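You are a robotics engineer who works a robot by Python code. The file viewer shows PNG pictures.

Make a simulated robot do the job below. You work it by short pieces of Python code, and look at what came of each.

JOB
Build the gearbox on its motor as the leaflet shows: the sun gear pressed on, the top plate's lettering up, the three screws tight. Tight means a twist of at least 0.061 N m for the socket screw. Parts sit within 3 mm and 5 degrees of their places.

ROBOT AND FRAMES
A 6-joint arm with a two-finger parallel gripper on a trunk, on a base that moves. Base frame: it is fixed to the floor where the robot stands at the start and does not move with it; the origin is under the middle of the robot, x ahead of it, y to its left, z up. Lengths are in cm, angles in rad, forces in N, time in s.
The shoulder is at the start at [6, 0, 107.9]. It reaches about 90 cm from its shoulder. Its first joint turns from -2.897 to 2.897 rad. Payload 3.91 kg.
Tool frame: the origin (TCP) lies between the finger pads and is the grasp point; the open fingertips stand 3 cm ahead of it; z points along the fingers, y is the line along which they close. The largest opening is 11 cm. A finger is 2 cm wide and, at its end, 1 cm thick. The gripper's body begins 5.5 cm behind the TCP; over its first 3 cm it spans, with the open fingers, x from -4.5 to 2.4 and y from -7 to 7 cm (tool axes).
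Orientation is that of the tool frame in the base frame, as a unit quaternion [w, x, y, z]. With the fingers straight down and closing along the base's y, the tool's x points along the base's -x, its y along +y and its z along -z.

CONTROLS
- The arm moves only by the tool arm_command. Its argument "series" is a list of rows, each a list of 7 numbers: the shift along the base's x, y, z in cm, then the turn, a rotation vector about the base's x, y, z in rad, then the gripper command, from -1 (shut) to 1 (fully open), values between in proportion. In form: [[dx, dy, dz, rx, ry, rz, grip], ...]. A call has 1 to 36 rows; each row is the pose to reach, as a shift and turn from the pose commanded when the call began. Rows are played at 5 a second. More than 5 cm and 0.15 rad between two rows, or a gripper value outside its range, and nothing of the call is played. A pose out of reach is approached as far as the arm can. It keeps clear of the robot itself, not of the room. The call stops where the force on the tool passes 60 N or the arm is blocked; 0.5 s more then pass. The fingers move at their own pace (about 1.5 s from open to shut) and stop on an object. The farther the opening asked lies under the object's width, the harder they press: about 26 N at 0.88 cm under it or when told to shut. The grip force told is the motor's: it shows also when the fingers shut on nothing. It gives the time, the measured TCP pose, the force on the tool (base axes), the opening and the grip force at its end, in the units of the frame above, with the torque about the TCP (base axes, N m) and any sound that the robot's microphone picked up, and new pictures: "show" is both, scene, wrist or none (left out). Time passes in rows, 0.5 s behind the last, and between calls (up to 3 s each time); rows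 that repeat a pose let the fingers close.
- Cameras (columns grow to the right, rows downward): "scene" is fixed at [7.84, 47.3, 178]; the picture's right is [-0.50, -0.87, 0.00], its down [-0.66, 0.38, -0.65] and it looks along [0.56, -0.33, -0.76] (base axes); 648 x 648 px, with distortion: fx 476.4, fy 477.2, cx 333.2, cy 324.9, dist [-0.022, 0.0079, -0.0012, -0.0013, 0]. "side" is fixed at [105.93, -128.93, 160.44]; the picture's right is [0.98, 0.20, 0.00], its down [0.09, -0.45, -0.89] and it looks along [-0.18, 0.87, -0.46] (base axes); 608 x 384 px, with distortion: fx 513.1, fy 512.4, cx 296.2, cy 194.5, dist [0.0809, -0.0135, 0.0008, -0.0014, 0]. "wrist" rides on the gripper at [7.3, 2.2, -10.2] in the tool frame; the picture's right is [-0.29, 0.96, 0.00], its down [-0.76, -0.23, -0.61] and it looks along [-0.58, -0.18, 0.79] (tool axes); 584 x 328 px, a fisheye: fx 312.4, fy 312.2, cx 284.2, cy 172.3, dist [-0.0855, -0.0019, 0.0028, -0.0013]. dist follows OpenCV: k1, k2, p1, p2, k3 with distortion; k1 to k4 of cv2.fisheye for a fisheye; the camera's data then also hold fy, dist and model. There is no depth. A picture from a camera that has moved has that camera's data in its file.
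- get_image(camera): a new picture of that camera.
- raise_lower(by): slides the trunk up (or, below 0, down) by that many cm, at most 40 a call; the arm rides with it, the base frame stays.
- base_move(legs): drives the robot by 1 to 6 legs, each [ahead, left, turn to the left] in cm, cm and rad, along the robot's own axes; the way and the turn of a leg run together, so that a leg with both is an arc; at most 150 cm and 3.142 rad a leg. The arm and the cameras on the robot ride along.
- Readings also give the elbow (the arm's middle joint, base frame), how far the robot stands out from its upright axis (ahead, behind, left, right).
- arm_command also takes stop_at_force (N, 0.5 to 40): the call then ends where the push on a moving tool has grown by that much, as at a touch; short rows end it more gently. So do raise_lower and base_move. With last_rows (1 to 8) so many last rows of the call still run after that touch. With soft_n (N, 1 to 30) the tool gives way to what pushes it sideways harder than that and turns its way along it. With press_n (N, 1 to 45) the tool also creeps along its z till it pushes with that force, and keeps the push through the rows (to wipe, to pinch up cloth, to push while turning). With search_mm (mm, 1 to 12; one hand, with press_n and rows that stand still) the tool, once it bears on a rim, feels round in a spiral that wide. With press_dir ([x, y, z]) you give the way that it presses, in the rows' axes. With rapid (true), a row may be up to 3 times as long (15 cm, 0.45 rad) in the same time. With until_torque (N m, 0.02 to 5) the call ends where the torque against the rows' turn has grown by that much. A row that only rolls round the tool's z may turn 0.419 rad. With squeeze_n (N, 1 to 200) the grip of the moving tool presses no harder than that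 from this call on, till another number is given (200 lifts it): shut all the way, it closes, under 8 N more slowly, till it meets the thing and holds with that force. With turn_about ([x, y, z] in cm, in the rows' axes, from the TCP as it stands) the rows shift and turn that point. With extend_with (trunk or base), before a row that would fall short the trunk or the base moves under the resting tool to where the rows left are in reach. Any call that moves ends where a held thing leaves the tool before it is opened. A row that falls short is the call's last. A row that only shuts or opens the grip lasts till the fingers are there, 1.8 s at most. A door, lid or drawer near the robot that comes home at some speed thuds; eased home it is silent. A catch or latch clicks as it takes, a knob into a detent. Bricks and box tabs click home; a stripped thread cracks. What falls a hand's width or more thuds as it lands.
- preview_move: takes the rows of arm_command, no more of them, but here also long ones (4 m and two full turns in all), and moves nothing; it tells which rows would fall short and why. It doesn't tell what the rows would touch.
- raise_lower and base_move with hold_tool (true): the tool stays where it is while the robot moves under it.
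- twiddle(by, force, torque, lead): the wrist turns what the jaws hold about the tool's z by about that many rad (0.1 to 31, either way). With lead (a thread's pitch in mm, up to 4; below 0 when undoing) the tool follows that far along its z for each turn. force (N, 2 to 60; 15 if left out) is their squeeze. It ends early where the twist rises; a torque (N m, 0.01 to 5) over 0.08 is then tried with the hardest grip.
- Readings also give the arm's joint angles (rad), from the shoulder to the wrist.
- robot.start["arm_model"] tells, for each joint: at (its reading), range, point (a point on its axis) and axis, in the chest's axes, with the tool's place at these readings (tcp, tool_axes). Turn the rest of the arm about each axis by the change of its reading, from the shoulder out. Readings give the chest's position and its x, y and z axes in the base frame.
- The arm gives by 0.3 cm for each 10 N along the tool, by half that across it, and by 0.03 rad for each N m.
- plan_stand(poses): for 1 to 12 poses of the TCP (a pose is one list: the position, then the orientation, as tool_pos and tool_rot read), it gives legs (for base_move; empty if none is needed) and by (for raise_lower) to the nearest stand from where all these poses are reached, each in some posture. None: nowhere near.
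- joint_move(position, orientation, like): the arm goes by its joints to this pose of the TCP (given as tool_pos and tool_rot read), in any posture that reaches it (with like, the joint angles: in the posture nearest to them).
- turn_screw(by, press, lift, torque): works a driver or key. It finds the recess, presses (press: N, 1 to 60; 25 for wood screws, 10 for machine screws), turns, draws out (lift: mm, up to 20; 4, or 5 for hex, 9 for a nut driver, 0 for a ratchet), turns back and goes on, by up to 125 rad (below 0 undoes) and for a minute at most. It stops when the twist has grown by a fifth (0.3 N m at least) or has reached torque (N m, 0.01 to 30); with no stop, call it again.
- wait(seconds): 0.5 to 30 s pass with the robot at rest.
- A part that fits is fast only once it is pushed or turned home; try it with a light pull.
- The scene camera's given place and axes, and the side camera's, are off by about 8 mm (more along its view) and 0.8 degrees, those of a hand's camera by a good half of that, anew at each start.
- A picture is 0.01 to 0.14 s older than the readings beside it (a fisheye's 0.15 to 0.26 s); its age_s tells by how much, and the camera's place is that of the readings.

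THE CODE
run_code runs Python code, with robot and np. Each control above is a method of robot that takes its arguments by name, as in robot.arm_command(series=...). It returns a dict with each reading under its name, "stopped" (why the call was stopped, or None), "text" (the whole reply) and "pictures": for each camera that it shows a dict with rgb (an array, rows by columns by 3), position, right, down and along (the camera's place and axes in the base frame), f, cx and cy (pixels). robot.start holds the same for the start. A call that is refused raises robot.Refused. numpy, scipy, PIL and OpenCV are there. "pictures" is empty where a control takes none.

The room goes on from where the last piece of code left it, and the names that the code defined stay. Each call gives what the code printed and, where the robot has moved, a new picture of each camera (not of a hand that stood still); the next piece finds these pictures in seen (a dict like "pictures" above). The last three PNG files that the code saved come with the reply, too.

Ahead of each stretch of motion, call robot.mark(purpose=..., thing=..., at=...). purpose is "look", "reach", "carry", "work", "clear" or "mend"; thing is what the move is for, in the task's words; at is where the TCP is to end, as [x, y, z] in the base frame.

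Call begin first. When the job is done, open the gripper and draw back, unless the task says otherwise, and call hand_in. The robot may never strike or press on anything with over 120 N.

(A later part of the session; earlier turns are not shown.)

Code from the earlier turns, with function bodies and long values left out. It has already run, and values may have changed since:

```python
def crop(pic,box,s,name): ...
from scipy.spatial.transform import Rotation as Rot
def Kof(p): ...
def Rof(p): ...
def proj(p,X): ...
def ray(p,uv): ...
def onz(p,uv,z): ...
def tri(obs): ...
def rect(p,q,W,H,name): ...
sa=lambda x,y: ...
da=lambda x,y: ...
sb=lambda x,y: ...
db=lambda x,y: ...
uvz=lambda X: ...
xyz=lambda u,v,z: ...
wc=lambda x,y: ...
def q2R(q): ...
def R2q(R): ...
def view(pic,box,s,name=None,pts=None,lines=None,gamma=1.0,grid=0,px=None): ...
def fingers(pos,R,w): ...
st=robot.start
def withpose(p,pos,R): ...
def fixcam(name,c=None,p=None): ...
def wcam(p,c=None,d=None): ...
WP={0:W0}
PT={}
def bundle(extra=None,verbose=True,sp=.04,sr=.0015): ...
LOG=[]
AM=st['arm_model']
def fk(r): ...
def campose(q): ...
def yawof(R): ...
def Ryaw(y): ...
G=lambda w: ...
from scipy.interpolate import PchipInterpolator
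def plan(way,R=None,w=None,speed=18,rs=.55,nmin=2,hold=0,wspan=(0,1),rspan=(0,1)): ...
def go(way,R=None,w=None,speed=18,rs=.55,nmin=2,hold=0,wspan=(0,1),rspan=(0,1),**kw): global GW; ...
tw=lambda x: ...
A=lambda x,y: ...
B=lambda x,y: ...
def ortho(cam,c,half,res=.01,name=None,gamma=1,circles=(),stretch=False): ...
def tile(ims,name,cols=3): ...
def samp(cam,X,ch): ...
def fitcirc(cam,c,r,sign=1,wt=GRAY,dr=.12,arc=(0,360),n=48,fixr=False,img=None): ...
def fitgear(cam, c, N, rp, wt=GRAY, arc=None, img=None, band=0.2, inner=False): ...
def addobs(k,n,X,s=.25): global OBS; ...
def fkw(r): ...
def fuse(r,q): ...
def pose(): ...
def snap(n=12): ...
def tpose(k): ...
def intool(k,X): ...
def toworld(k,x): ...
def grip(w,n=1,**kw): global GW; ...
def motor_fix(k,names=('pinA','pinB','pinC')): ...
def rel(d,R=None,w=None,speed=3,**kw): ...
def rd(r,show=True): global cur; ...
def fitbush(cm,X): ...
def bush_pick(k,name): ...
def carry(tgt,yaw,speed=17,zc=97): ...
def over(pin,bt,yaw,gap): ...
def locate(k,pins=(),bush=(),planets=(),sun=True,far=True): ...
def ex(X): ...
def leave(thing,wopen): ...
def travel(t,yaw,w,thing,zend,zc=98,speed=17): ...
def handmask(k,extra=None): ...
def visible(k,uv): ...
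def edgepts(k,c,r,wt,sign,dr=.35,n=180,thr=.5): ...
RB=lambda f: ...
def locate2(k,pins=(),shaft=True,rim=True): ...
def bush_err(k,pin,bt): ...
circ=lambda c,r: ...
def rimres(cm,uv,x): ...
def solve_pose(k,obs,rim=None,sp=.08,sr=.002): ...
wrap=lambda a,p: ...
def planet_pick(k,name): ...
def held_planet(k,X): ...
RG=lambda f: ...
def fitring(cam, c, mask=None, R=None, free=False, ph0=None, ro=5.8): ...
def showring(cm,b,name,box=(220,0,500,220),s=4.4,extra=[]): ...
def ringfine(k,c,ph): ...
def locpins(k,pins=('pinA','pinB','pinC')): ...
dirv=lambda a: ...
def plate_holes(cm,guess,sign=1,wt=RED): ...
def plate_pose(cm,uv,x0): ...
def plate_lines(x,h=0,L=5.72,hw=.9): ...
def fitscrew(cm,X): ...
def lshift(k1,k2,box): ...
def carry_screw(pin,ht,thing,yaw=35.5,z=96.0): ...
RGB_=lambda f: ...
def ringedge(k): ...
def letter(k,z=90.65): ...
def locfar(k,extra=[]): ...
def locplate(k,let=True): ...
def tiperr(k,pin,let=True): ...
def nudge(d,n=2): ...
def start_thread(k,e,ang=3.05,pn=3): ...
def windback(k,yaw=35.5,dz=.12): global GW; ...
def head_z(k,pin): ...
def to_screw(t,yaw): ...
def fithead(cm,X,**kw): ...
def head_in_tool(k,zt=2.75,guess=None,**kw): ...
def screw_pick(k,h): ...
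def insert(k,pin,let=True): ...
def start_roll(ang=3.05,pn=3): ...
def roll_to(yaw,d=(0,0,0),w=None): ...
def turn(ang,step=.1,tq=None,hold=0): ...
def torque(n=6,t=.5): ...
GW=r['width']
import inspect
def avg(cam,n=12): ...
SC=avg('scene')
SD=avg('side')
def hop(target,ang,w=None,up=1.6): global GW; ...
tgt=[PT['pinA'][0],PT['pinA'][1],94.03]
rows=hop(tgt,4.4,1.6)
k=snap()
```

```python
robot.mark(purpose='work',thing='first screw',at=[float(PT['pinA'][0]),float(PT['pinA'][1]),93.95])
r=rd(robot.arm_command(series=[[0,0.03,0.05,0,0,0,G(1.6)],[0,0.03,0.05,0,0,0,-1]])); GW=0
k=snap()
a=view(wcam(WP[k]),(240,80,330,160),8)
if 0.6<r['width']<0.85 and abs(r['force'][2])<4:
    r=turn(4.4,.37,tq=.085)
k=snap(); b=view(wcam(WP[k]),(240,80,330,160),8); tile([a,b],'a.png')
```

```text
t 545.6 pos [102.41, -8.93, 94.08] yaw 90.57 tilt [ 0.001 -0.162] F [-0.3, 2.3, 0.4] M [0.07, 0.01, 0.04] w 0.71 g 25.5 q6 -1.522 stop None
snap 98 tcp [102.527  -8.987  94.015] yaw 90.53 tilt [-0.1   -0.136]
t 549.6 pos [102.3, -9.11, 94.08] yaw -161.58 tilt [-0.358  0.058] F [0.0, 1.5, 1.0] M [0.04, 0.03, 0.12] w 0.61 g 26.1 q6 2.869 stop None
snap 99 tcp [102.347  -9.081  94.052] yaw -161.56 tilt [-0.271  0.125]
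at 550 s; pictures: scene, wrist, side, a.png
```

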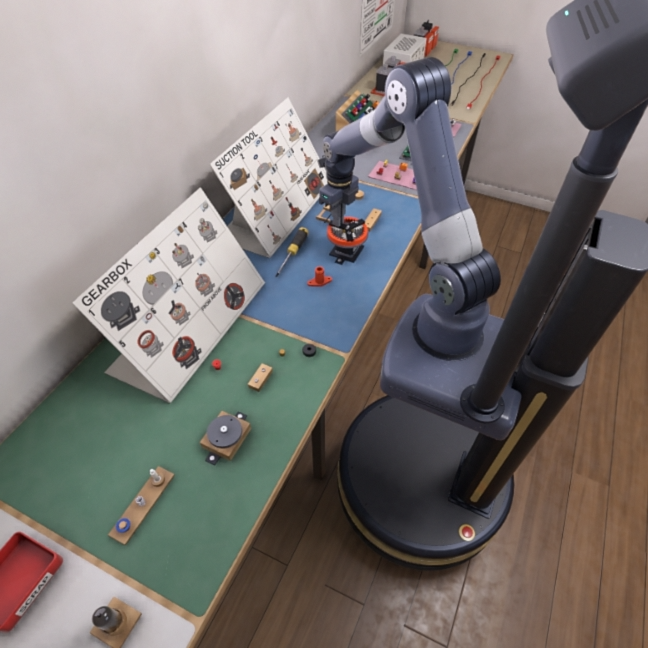

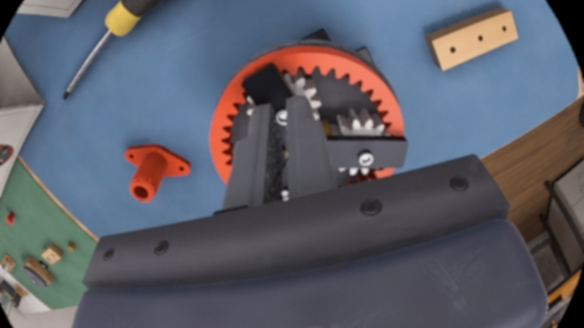

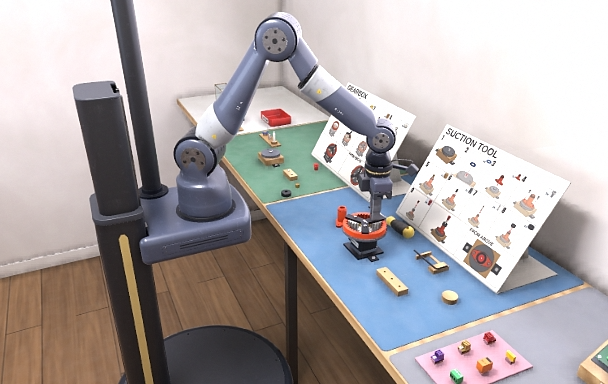

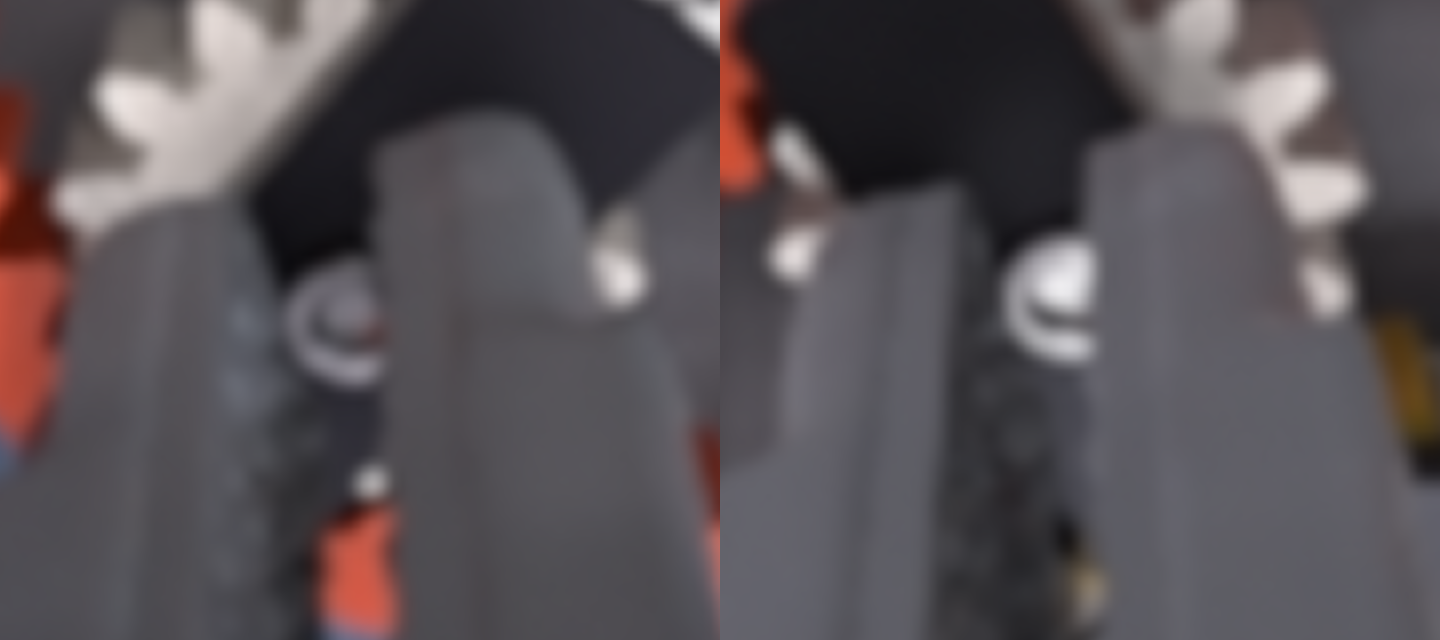

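```python
def rewind(ang,step=.4):
    _,R=pose(); ax=R.apply([0,0,1]); n=int(np.ceil(abs(ang)/step))
    return rd(robot.arm_command(series=[[0,0,0,*[float(v) for v in -ax*ang*(i+1)/n],G(GW)] for i in range(n)]))
robot.mark(purpose='work',thing='first screw',at=[float(PT['pinA'][0]),float(PT['pinA'][1]),93.95])
grip(1.5)
p,R=pose(); print(p)
r=go([PT['pinA'][0],PT['pinA'][1],93.97],-50,speed=3,rs=.55)
k=snap(); locplate(k,False); print(tpose(k)[0],PT['pinA']); head_z(k,'pinA'); head_in_tool(k,tpose(k)[0][2]-91.15)
view(wcam(WP[k]),(150,40,430,260),4,'a.png')
```

```text
t 550.1 pos [102.38, -9.07, 94.18] yaw -161.70 tilt [-0.358  0.058] F [0.2, 0.0, -0.8] M [-0.02, -0.02, -0.05] w 1.58 g 0.0 q6 2.869 stop None
    ['mean force: [-0.84, 1.01, 0.36]']
[102.398  -9.145  94.114]
t 555.2 pos [102.56, -8.88, 93.94] yaw -49.90 tilt [-0.167  0.457] F [0.4, 1.2, 0.6] M [0.02, 0.04, 0.01] w 1.52 g 0.0 q6 0.913 stop None
snap 100 tcp [102.643  -9.028  93.883] yaw -49.84 tilt [-0.222  0.425]
locplate [ 0.015  0.12  -0.076] [] 40 0.0036163433772591347
[102.659  -8.908  93.807] [102.487  -8.999  90.298]
pinA head top z [91.048] side res px [-0.145 -0.002] r 0.4171738487864548
head in tool [ 0.071 -0.171  2.657] (np.float64(0.4202312883850088), np.float64(0.008761485594646456))
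at 555 s; pictures: scene, wrist, side, a.png
```

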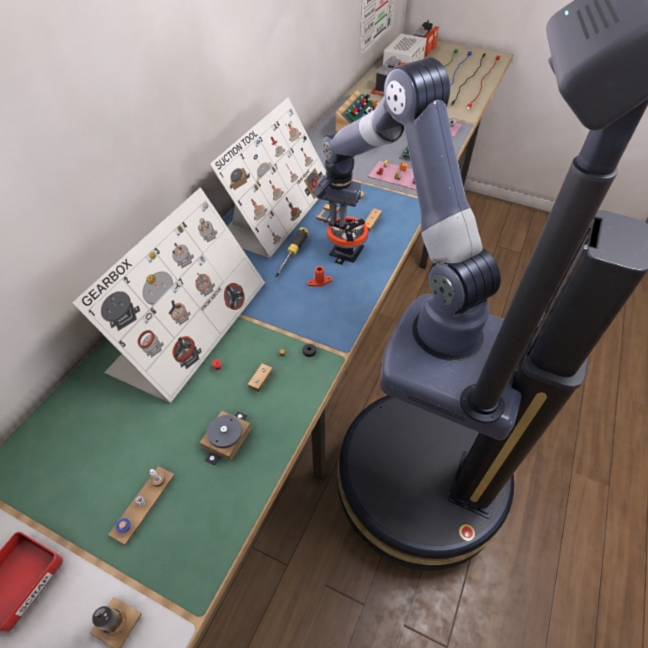

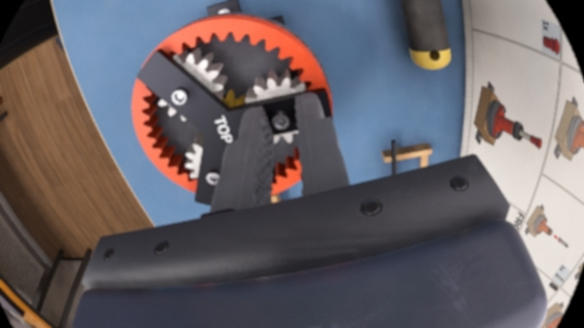

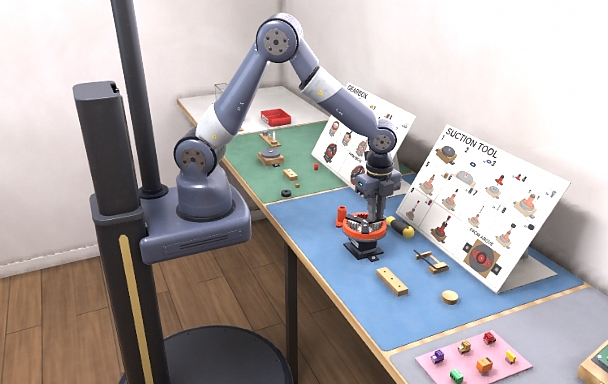

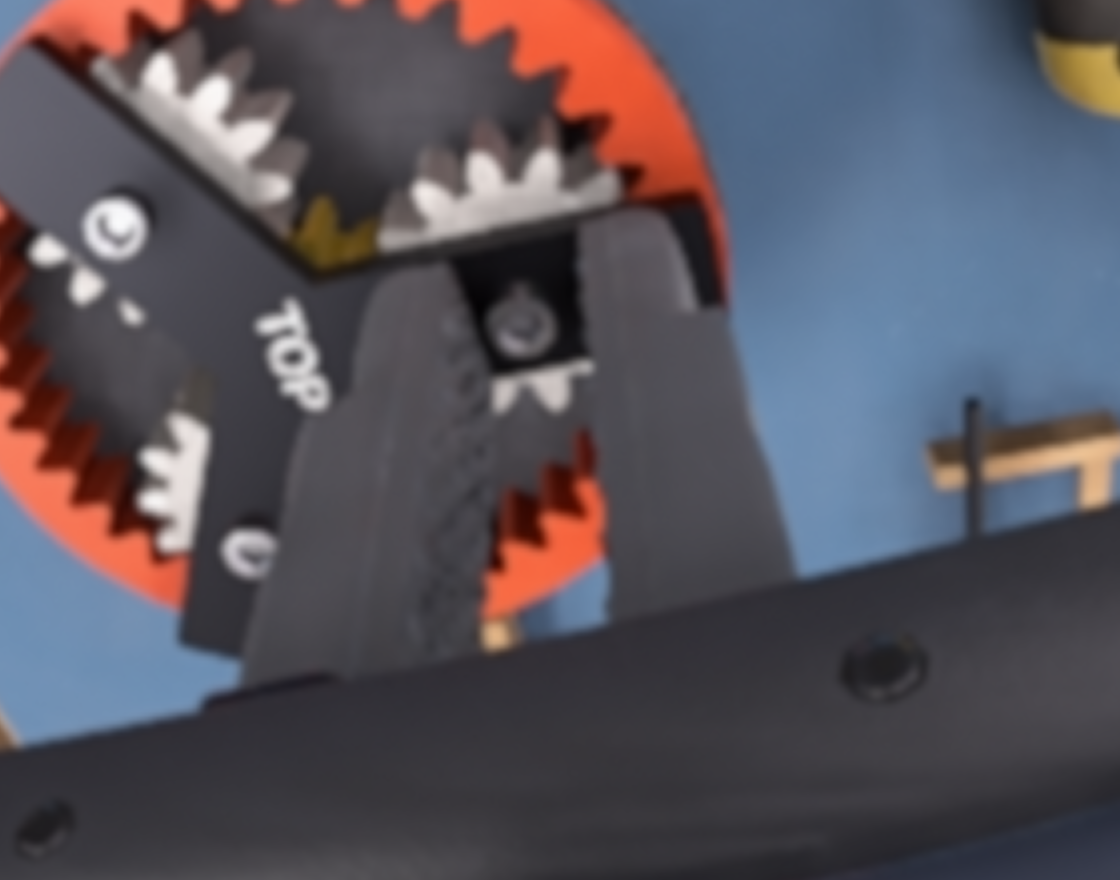

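```python
p,R=pose(); d=R.apply([0.03,-0.09,0]); d=[float(d[0]),float(d[1]),0.0]
r=rd(robot.arm_command(series=[[*d,0,0,0,G(1.5)],[*d,0,0,0,-1]])); GW=0
k=snap()
a=view(wcam(WP[k]),(240,80,330,160),8,gamma=.7)
if 0.6<r['width']<0.85 and abs(r['force'][2])<4:
    r=turn(1.95,.37,tq=.085)
k=snap(); b=view(wcam(WP[k]),(240,80,330,160),8,gamma=.7); tile([a,b],'a.png')
```

```text
t 555.8 pos [102.52, -9.08, 93.93] yaw -49.69 tilt [-0.056  0.152] F [-0.2, -2.8, -0.1] M [-0.06, 0.0, 0.04] w 0.72 g 26.5 q6 0.918 stop None
snap 101 tcp [102.485  -9.059  93.925] yaw -49.73 tilt [-0.091  0.127]
t 558.2 pos [102.48, -8.94, 94.07] yaw -161.36 tilt [-0.245  0.076] F [-0.8, -0.1, 0.1] M [0.0, -0.01, 0.05] w 0.68 g 25.6 q6 2.873 stop None
snap 102 tcp [102.508  -9.012  93.964] yaw -161.47 tilt [-0.194  0.058]
at 558 s; pictures: scene, wrist, side, a.png
```

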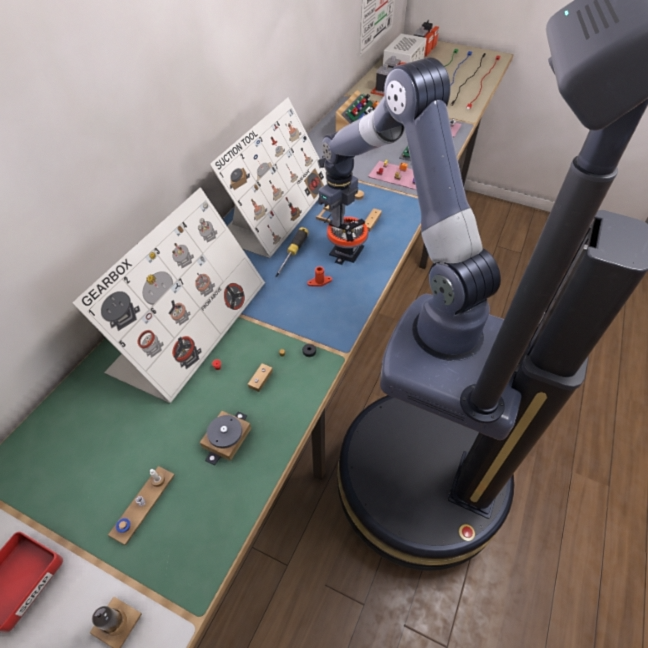

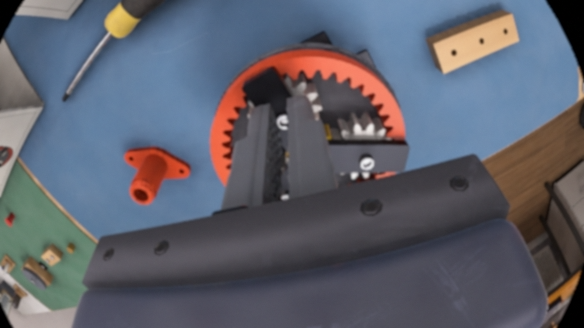

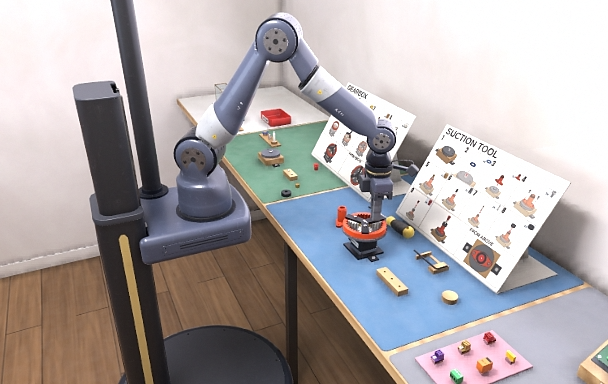

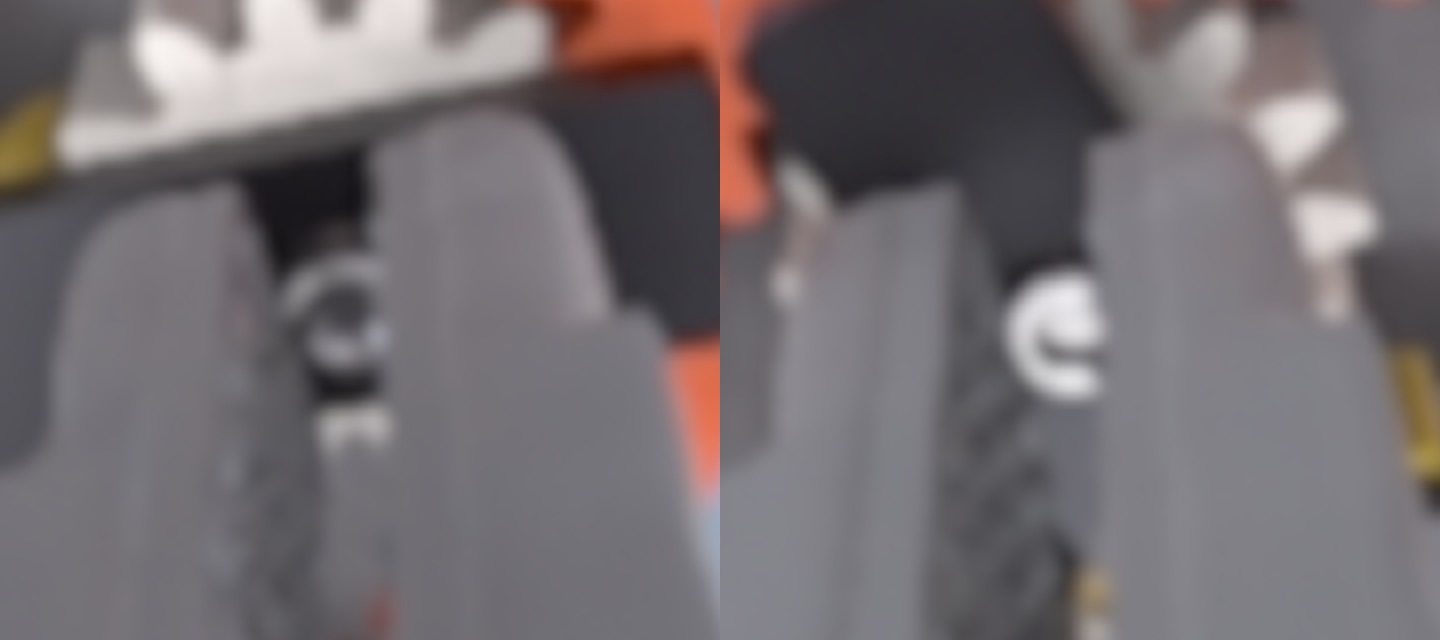

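```python
for i in (84,94,102,107,109,113,114):
    print(i,[l for l in LOG[i]['text'].split('\n') if l.split(':')[0] not in st or l.startswith('stopped')],LOG[i]['stopped'])
print([ (l['clock'],l['stopped']) for l in LOG if l['stopped'] and 'changed' in l['stopped']])
g=robot.get_image(camera='wrist'); print(g.keys(), g['text'][:300])
free=np.array([l['moment'] for l in LOG if l['grip_force']<1]); print(len(free),free.mean(0),free.std(0))
print(robot.start['text'])
```

```text
84 ['mean force: [0.71, -0.22, 0.49]', 'fingers rolled: 28.274', 'strokes: 11'] None
94 ['mean force: [-0.92, -0.52, -0.47]', 'fingers rolled: 28.205', 'strokes: 10'] None
102 ['mean force: [-0.49, -0.33, 0.19]', 'fingers rolled: 27.506', 'strokes: 11', 'stopped: it turns too hard, or the strokes slip, at about 0.07 N m'] it turns too hard, or the strokes slip, at about 0.07 N m
107 ['mean force: [-0.44, 0.07, -0.66]', 'fingers rolled: 6.004', 'strokes: 3'] None
109 ['mean force: [-0.45, 0.12, 0.17]', 'fingers rolled: 10.001', 'strokes: 10'] None
113 ["joints allow a turn about the tool's z of: [1.571, -4.363]", 'stopped in row 6: the torque grew by the amount asked; the commanded pose is now the measured one'] stopped in row 6: the torque grew by the amount asked; the commanded pose is now the measured one
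114 ["joints allow a turn about the tool's z of: [1.396, -4.538]", 'stopped in row 3: the torque grew by the amount asked; the commanded pose is now the measured one'] stopped in row 3: the torque grew by the amount asked; the commanded pose is now the measured one
[(16.6, "stopped in row 4: the force on the tool changed by as much as was asked; the commanded pose now lies on the row's line, as far along as the tool got"), (95.6, "stopped in row 3: the force on the tool changed by as much as was asked; the commanded pose now lies on the row's line, as far along as the tool got"), (138.3, "stopped in row 5: the force on the tool changed by as much as was asked; the commanded pose now lies on the row's line, as far along as the tool got"), (167.4, "stopped in row 9: the force on the tool changed by as much as was asked; the commanded pose now lies on the row's line, as far along as the tool got"), (184.8, "stopped in row 7: the force on the tool changed by as much as was asked; the commanded pose now lies on the row's line, as far along as the tool got"), (190.7, "stopped in row 8: the force on the tool changed by as much as was asked; the commanded pose now lies on the row's line, as far along as the tool got"), (201.0, "stopped in row 8: the force on the tool changed by as much as was asked; the commanded pose now lies on the row's line, as far along as the tool got"), (279.9, "stopped in row 7: the force on the tool changed by as much as was asked; the commanded pose now lies on the row's line, as far along as the tool got"), (290.4, "stopped in row 6: the force on the tool changed by as much as was asked; the commanded pose now lies on the row's line, as far along as the tool got"), (293.2, "stopped in row 8: the force on the tool changed by as much as was asked; the commanded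 pose now lies on the row's line, as far along as the tool got"), (367.7, "stopped in row 7: the force on the tool changed by as much as was asked; the commanded pose now lies on the row's line, as far along as the tool got"), (378.5, "stopped in row 9: the force on the tool changed by as much as was asked; the commanded pose now lies on the row's line, as far along as the tool got")]
dict_keys(['stopped', 'text', 'taken', 'pictures']) taken
51 [-0.004  0.002 -0.   ] [0.026 0.021 0.022]
clock: 0.0
tool_pos: [39.05, -23.89, 117.86]
tool_rot: [0.0, 0.001, 1.0, 0.0]
force: [-0.2, -0.1, -0.8]
moment: [-0.02, 0.01, 0.01]
width: 11.0
grip_force: 0.1
joint angles: [0.627, 0.284, 0.0, 1.358, 0.0, 1.499, -0.625]
elbow: [11.82, -4.26, 143.49]
trunk travel left (down, up): [-51.9, 7.1]
robot x, y, heading: [0.15, -0.03, 0.005]
stands out: [44.4, 29.6, 29.6, 30.8]
chest position: [0.02, 0.03, 107.89]
chest axes: [[1.0, 0.0, -0.0004], [0.0, 1.0, 0.0], [0.0004, 0.0, 1.0]]
at 558 s; pictures: none, as the robot has not moved
```

```python
tgt=[PT['pinB'][0],PT['pinB'][1],94.10]
leave('first screw',1.6)
robot.mark(purpose='reach',thing='second screw',at=[float(x) for x in tgt])
r=rd(robot.arm_command(series=hop(tgt,4.55,1.6)))
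k=snap(); locplate(k); print(tpose(k)[0],PT['pinB']); head_z(k,'pinB'); head_in_tool(k,tpose(k)[0][2]-91.2)
view(wcam(WP[k]),(150,40,430,260),4,'a.png')
```

```text
t 558.8 pos [102.6, -9.07, 94.07] yaw -161.47 tilt [-0.226 -0.037] F [0.5, 0.1, -0.3] M [-0.07, 0.0, 0.05] w 1.57 g 0.1 q6 2.873 stop None
    ['mean force: [0.02, 0.03, -0.51]']
t 566.4 pos [100.28, -13.44, 93.92] yaw 99.08 tilt [ 0.262 -0.223] F [-1.1, -0.3, 0.5] M [-0.03, 0.0, 0.0] w 1.57 g 0.1 q6 -1.77 stop None
snap 103 tcp [100.295 -13.541  94.011] yaw 99.01 tilt [ 0.272 -0.183]
locplate [-0.014 -0.094  0.024] [7. 0.] 37 0.014031778256065053
[100.28  -13.634  94.035] [100.33  -13.725  90.294]
pinB head top z [91.249] side res px [0.473 0.005] r 0.4187373194347119
head in tool [ 0.066 -0.052  2.835] (np.float64(0.42058256264676747), np.float64(0.003530670852871287))
at 566 s; pictures: scene, wrist, side, a.png
```

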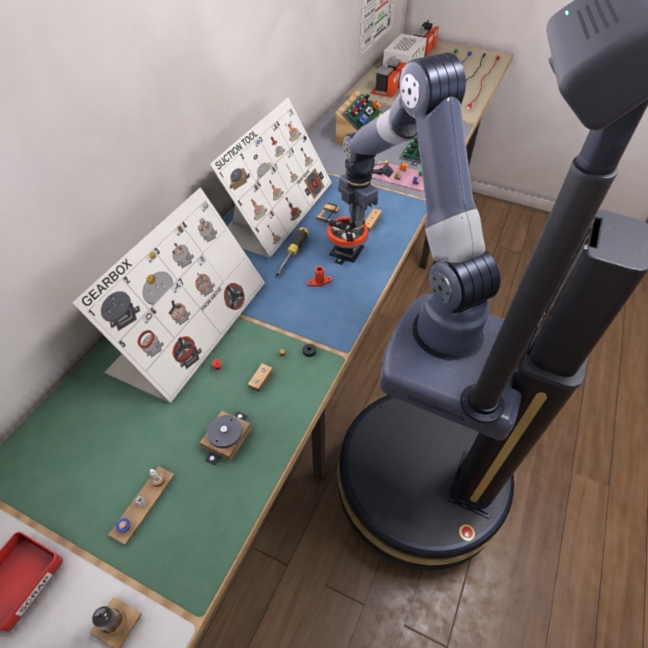

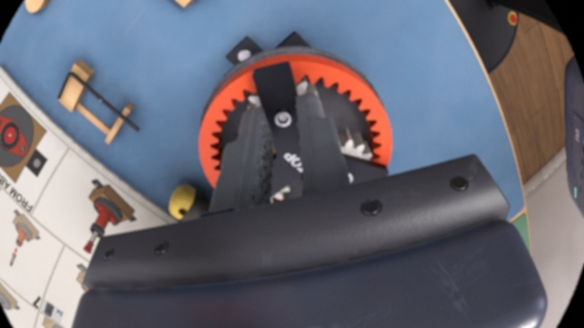

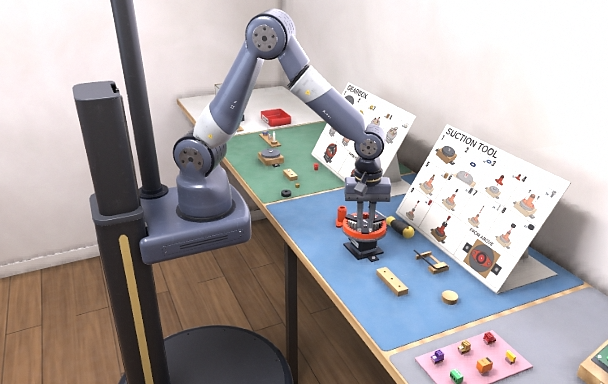

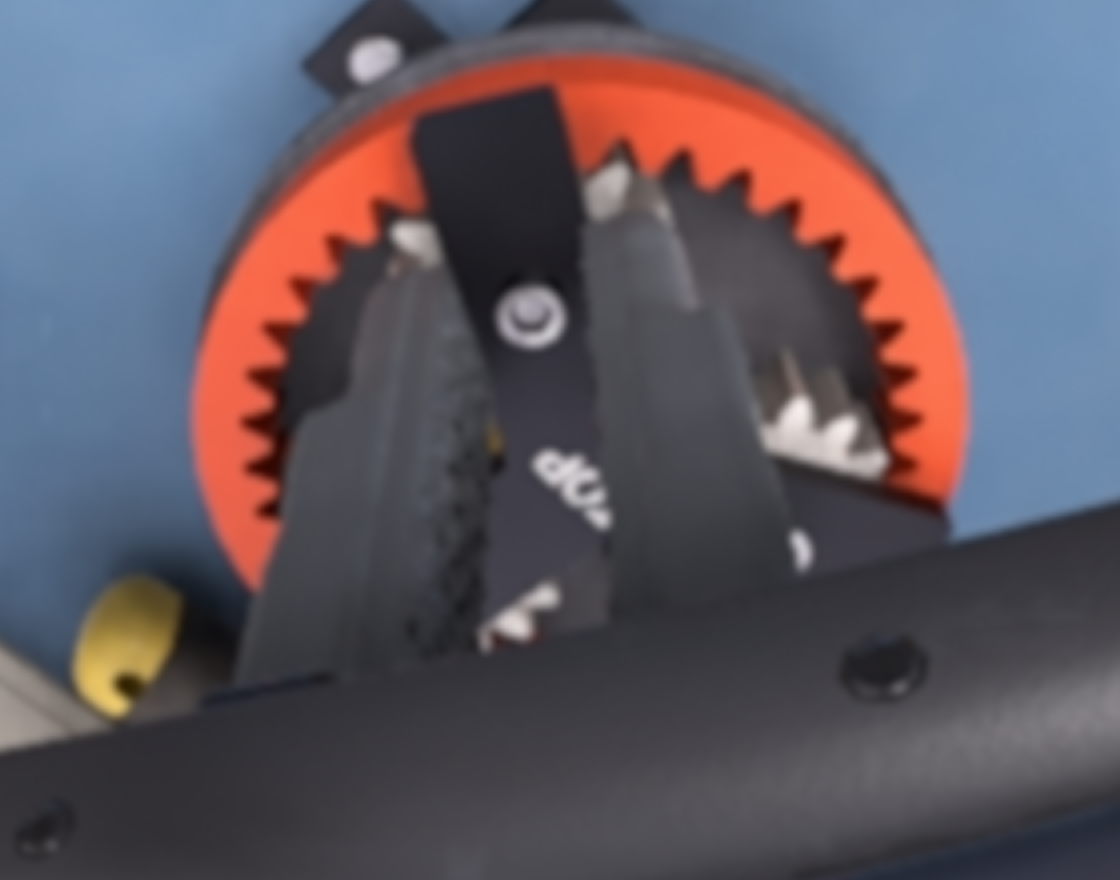

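```python
import linecache
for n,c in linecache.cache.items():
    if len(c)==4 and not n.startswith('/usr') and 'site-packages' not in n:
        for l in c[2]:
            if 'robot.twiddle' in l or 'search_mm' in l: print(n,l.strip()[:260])
print(AM)
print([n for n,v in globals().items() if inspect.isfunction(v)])
```

```text
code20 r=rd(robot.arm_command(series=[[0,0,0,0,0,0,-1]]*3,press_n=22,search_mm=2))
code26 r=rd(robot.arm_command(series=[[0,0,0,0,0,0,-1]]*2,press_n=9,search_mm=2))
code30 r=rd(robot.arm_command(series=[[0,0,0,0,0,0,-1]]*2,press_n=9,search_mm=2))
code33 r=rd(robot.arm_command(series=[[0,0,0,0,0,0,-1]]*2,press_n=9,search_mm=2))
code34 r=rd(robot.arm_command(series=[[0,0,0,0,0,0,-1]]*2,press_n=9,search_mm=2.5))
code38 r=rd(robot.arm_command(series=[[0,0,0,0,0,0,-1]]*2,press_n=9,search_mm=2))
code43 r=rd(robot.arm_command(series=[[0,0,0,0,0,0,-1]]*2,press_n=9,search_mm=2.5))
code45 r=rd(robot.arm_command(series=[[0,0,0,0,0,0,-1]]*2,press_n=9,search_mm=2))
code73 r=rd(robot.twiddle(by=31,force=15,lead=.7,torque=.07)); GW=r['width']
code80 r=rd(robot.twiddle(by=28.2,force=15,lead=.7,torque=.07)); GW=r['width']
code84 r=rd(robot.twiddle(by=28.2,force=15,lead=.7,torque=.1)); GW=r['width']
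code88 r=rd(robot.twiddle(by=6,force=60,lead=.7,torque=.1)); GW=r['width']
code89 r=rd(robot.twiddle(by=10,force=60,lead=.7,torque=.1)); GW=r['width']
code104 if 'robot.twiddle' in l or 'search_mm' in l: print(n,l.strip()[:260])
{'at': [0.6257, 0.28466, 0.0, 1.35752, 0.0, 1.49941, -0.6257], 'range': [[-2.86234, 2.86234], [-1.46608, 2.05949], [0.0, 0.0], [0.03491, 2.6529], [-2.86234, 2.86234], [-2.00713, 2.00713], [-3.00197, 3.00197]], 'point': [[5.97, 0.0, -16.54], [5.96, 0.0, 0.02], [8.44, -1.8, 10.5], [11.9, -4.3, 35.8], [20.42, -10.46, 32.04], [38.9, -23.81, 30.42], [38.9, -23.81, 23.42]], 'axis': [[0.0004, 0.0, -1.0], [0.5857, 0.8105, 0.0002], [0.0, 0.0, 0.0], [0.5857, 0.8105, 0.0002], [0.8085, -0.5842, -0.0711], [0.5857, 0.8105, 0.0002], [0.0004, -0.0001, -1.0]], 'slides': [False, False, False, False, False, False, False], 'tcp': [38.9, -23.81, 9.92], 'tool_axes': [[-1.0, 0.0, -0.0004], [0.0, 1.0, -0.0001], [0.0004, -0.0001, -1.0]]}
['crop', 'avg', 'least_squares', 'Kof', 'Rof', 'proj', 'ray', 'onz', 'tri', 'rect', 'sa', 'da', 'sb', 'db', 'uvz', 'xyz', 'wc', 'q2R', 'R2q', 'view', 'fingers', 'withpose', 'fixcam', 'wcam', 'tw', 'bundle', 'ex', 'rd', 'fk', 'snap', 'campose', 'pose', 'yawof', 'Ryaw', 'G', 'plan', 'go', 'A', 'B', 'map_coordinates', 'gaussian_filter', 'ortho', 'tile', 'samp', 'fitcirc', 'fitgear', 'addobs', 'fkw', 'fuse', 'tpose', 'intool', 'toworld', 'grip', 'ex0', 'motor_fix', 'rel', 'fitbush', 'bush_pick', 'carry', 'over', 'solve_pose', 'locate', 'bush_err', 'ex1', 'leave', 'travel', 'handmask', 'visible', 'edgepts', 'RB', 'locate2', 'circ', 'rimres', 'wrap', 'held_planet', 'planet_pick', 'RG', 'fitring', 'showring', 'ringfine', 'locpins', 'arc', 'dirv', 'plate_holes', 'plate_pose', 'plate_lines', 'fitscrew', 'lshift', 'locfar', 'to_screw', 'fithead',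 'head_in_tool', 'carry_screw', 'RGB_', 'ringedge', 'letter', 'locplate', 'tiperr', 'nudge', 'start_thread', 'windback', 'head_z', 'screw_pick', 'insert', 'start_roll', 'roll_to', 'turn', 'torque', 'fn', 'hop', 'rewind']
at 566 s; pictures: none, as the robot has not moved
```

```python
robot.mark(purpose='work',thing='second screw',at=[float(PT['pinB'][0]),float(PT['pinB'][1]),93.95])
r=rd(robot.twiddle(by=12.5,force=15,lead=.7,torque=.1)); GW=r['width']
k=snap(); locplate(k,False); print(tpose(k)[0],PT['pinB']); head_z(k,'pinB')
view(wcam(WP[k]),(150,40,430,260),4,'a.png')
```

```text
t 577.0 pos [100.39, -13.76, 94.1] yaw 60.77 tilt [-0.436 -0.388] F [0.3, 0.0, 0.5] M [-0.01, -0.02, -0.02] w 1.45 g 0.1 q6 -1.098 stop the twist at the wrist rose to the torque asked for
    ['mean force: [-0.65, 0.0, 0.39]', 'fingers rolled: 1.728', 'strokes: 3']
snap 104 tcp [100.369 -13.707  94.129] yaw 60.70 tilt [-0.346 -0.385]
locplate [ 0.096  0.027 -0.074] [] 15 0.0087671590089613
[100.465 -13.68   94.055] [100.33  -13.725  90.294]
pinB head top z [91.177] side res px [ 1.051 -0.015] r 0.4149532405456727
at 577 s; pictures: scene, wrist, side, a.png
```

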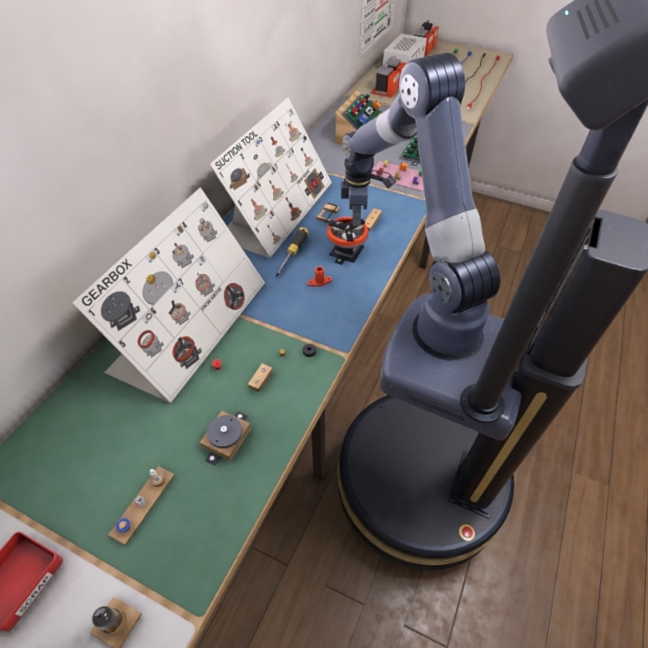

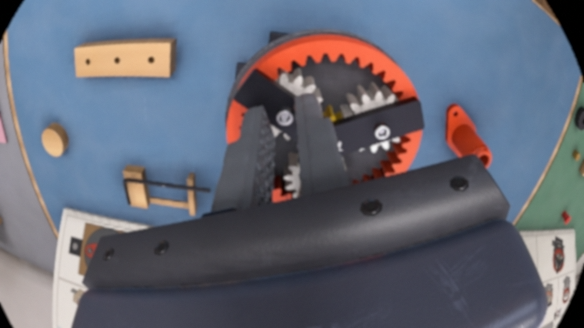

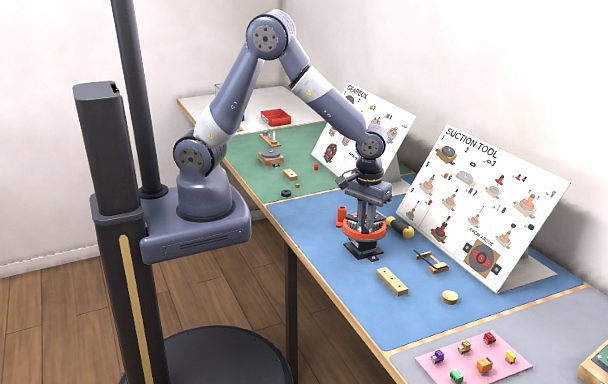

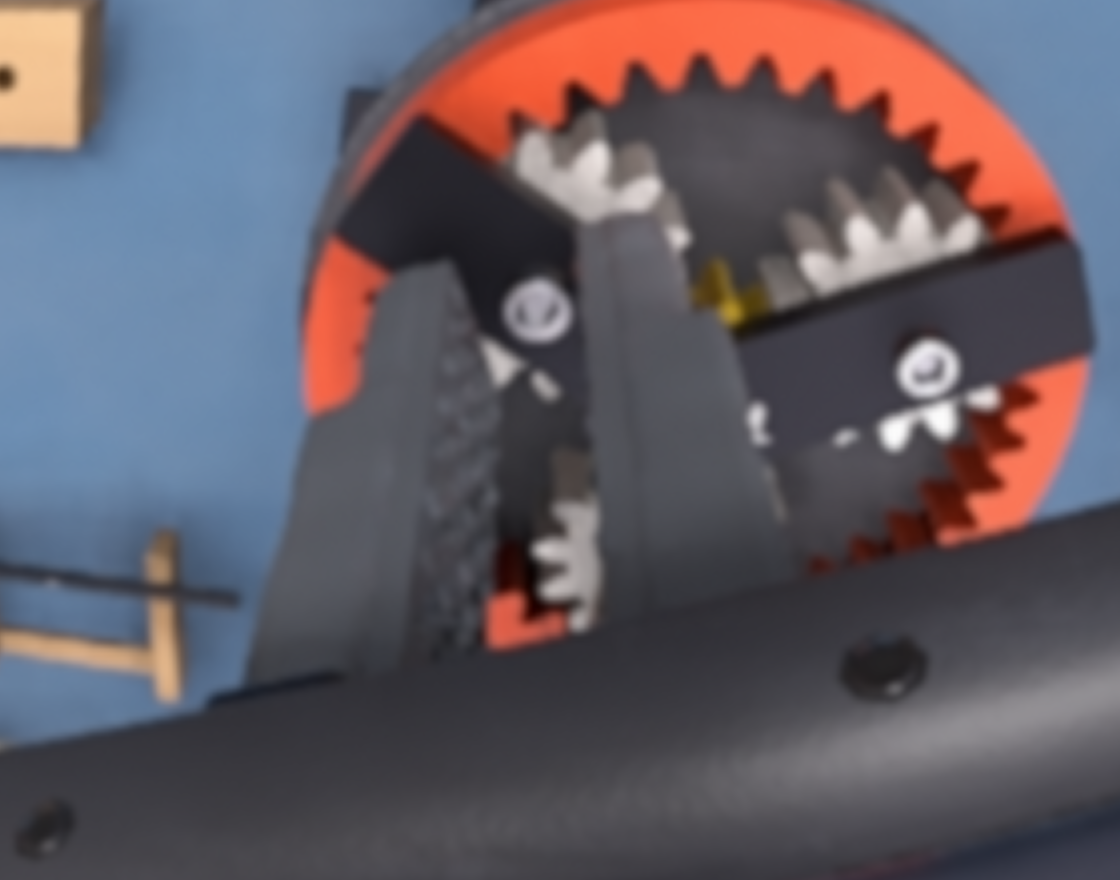

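```python
k=snap(40); locplate(k,False)
ims=[]
for kk,pin in ((k,'pinB'),(k,'pinC'),(103,'pinB'),(97,'pinA'),(97,'pinB'),(97,'pinC'),(100,'pinC'),(96,'pinB')):
    cm=wcam(WP[kk]); uv=proj(cm,np.r_[PT[pin][:2],91.15])[0]
    ims.append(view(cm,(uv[0]-14,uv[1]-14,uv[0]+14,uv[1]+14),13,gamma=1.3))
tile(ims,'a.png',4)
view(wcam(WP[k]),(110,150,225,230),11,'b.png',gamma=.7)
view(wcam(WP[103]),(45,50,155,150),10,'c.png',gamma=.7)
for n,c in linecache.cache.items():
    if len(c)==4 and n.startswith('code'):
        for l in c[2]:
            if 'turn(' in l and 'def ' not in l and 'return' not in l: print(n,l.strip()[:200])
```

```text
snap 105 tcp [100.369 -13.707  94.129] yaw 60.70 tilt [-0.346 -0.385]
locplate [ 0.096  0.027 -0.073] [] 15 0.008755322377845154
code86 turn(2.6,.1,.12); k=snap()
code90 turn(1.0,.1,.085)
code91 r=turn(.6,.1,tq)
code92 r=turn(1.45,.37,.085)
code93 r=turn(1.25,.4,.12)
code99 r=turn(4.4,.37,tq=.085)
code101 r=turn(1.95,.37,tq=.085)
at 577 s; pictures: a.png, b.png, c.png
```

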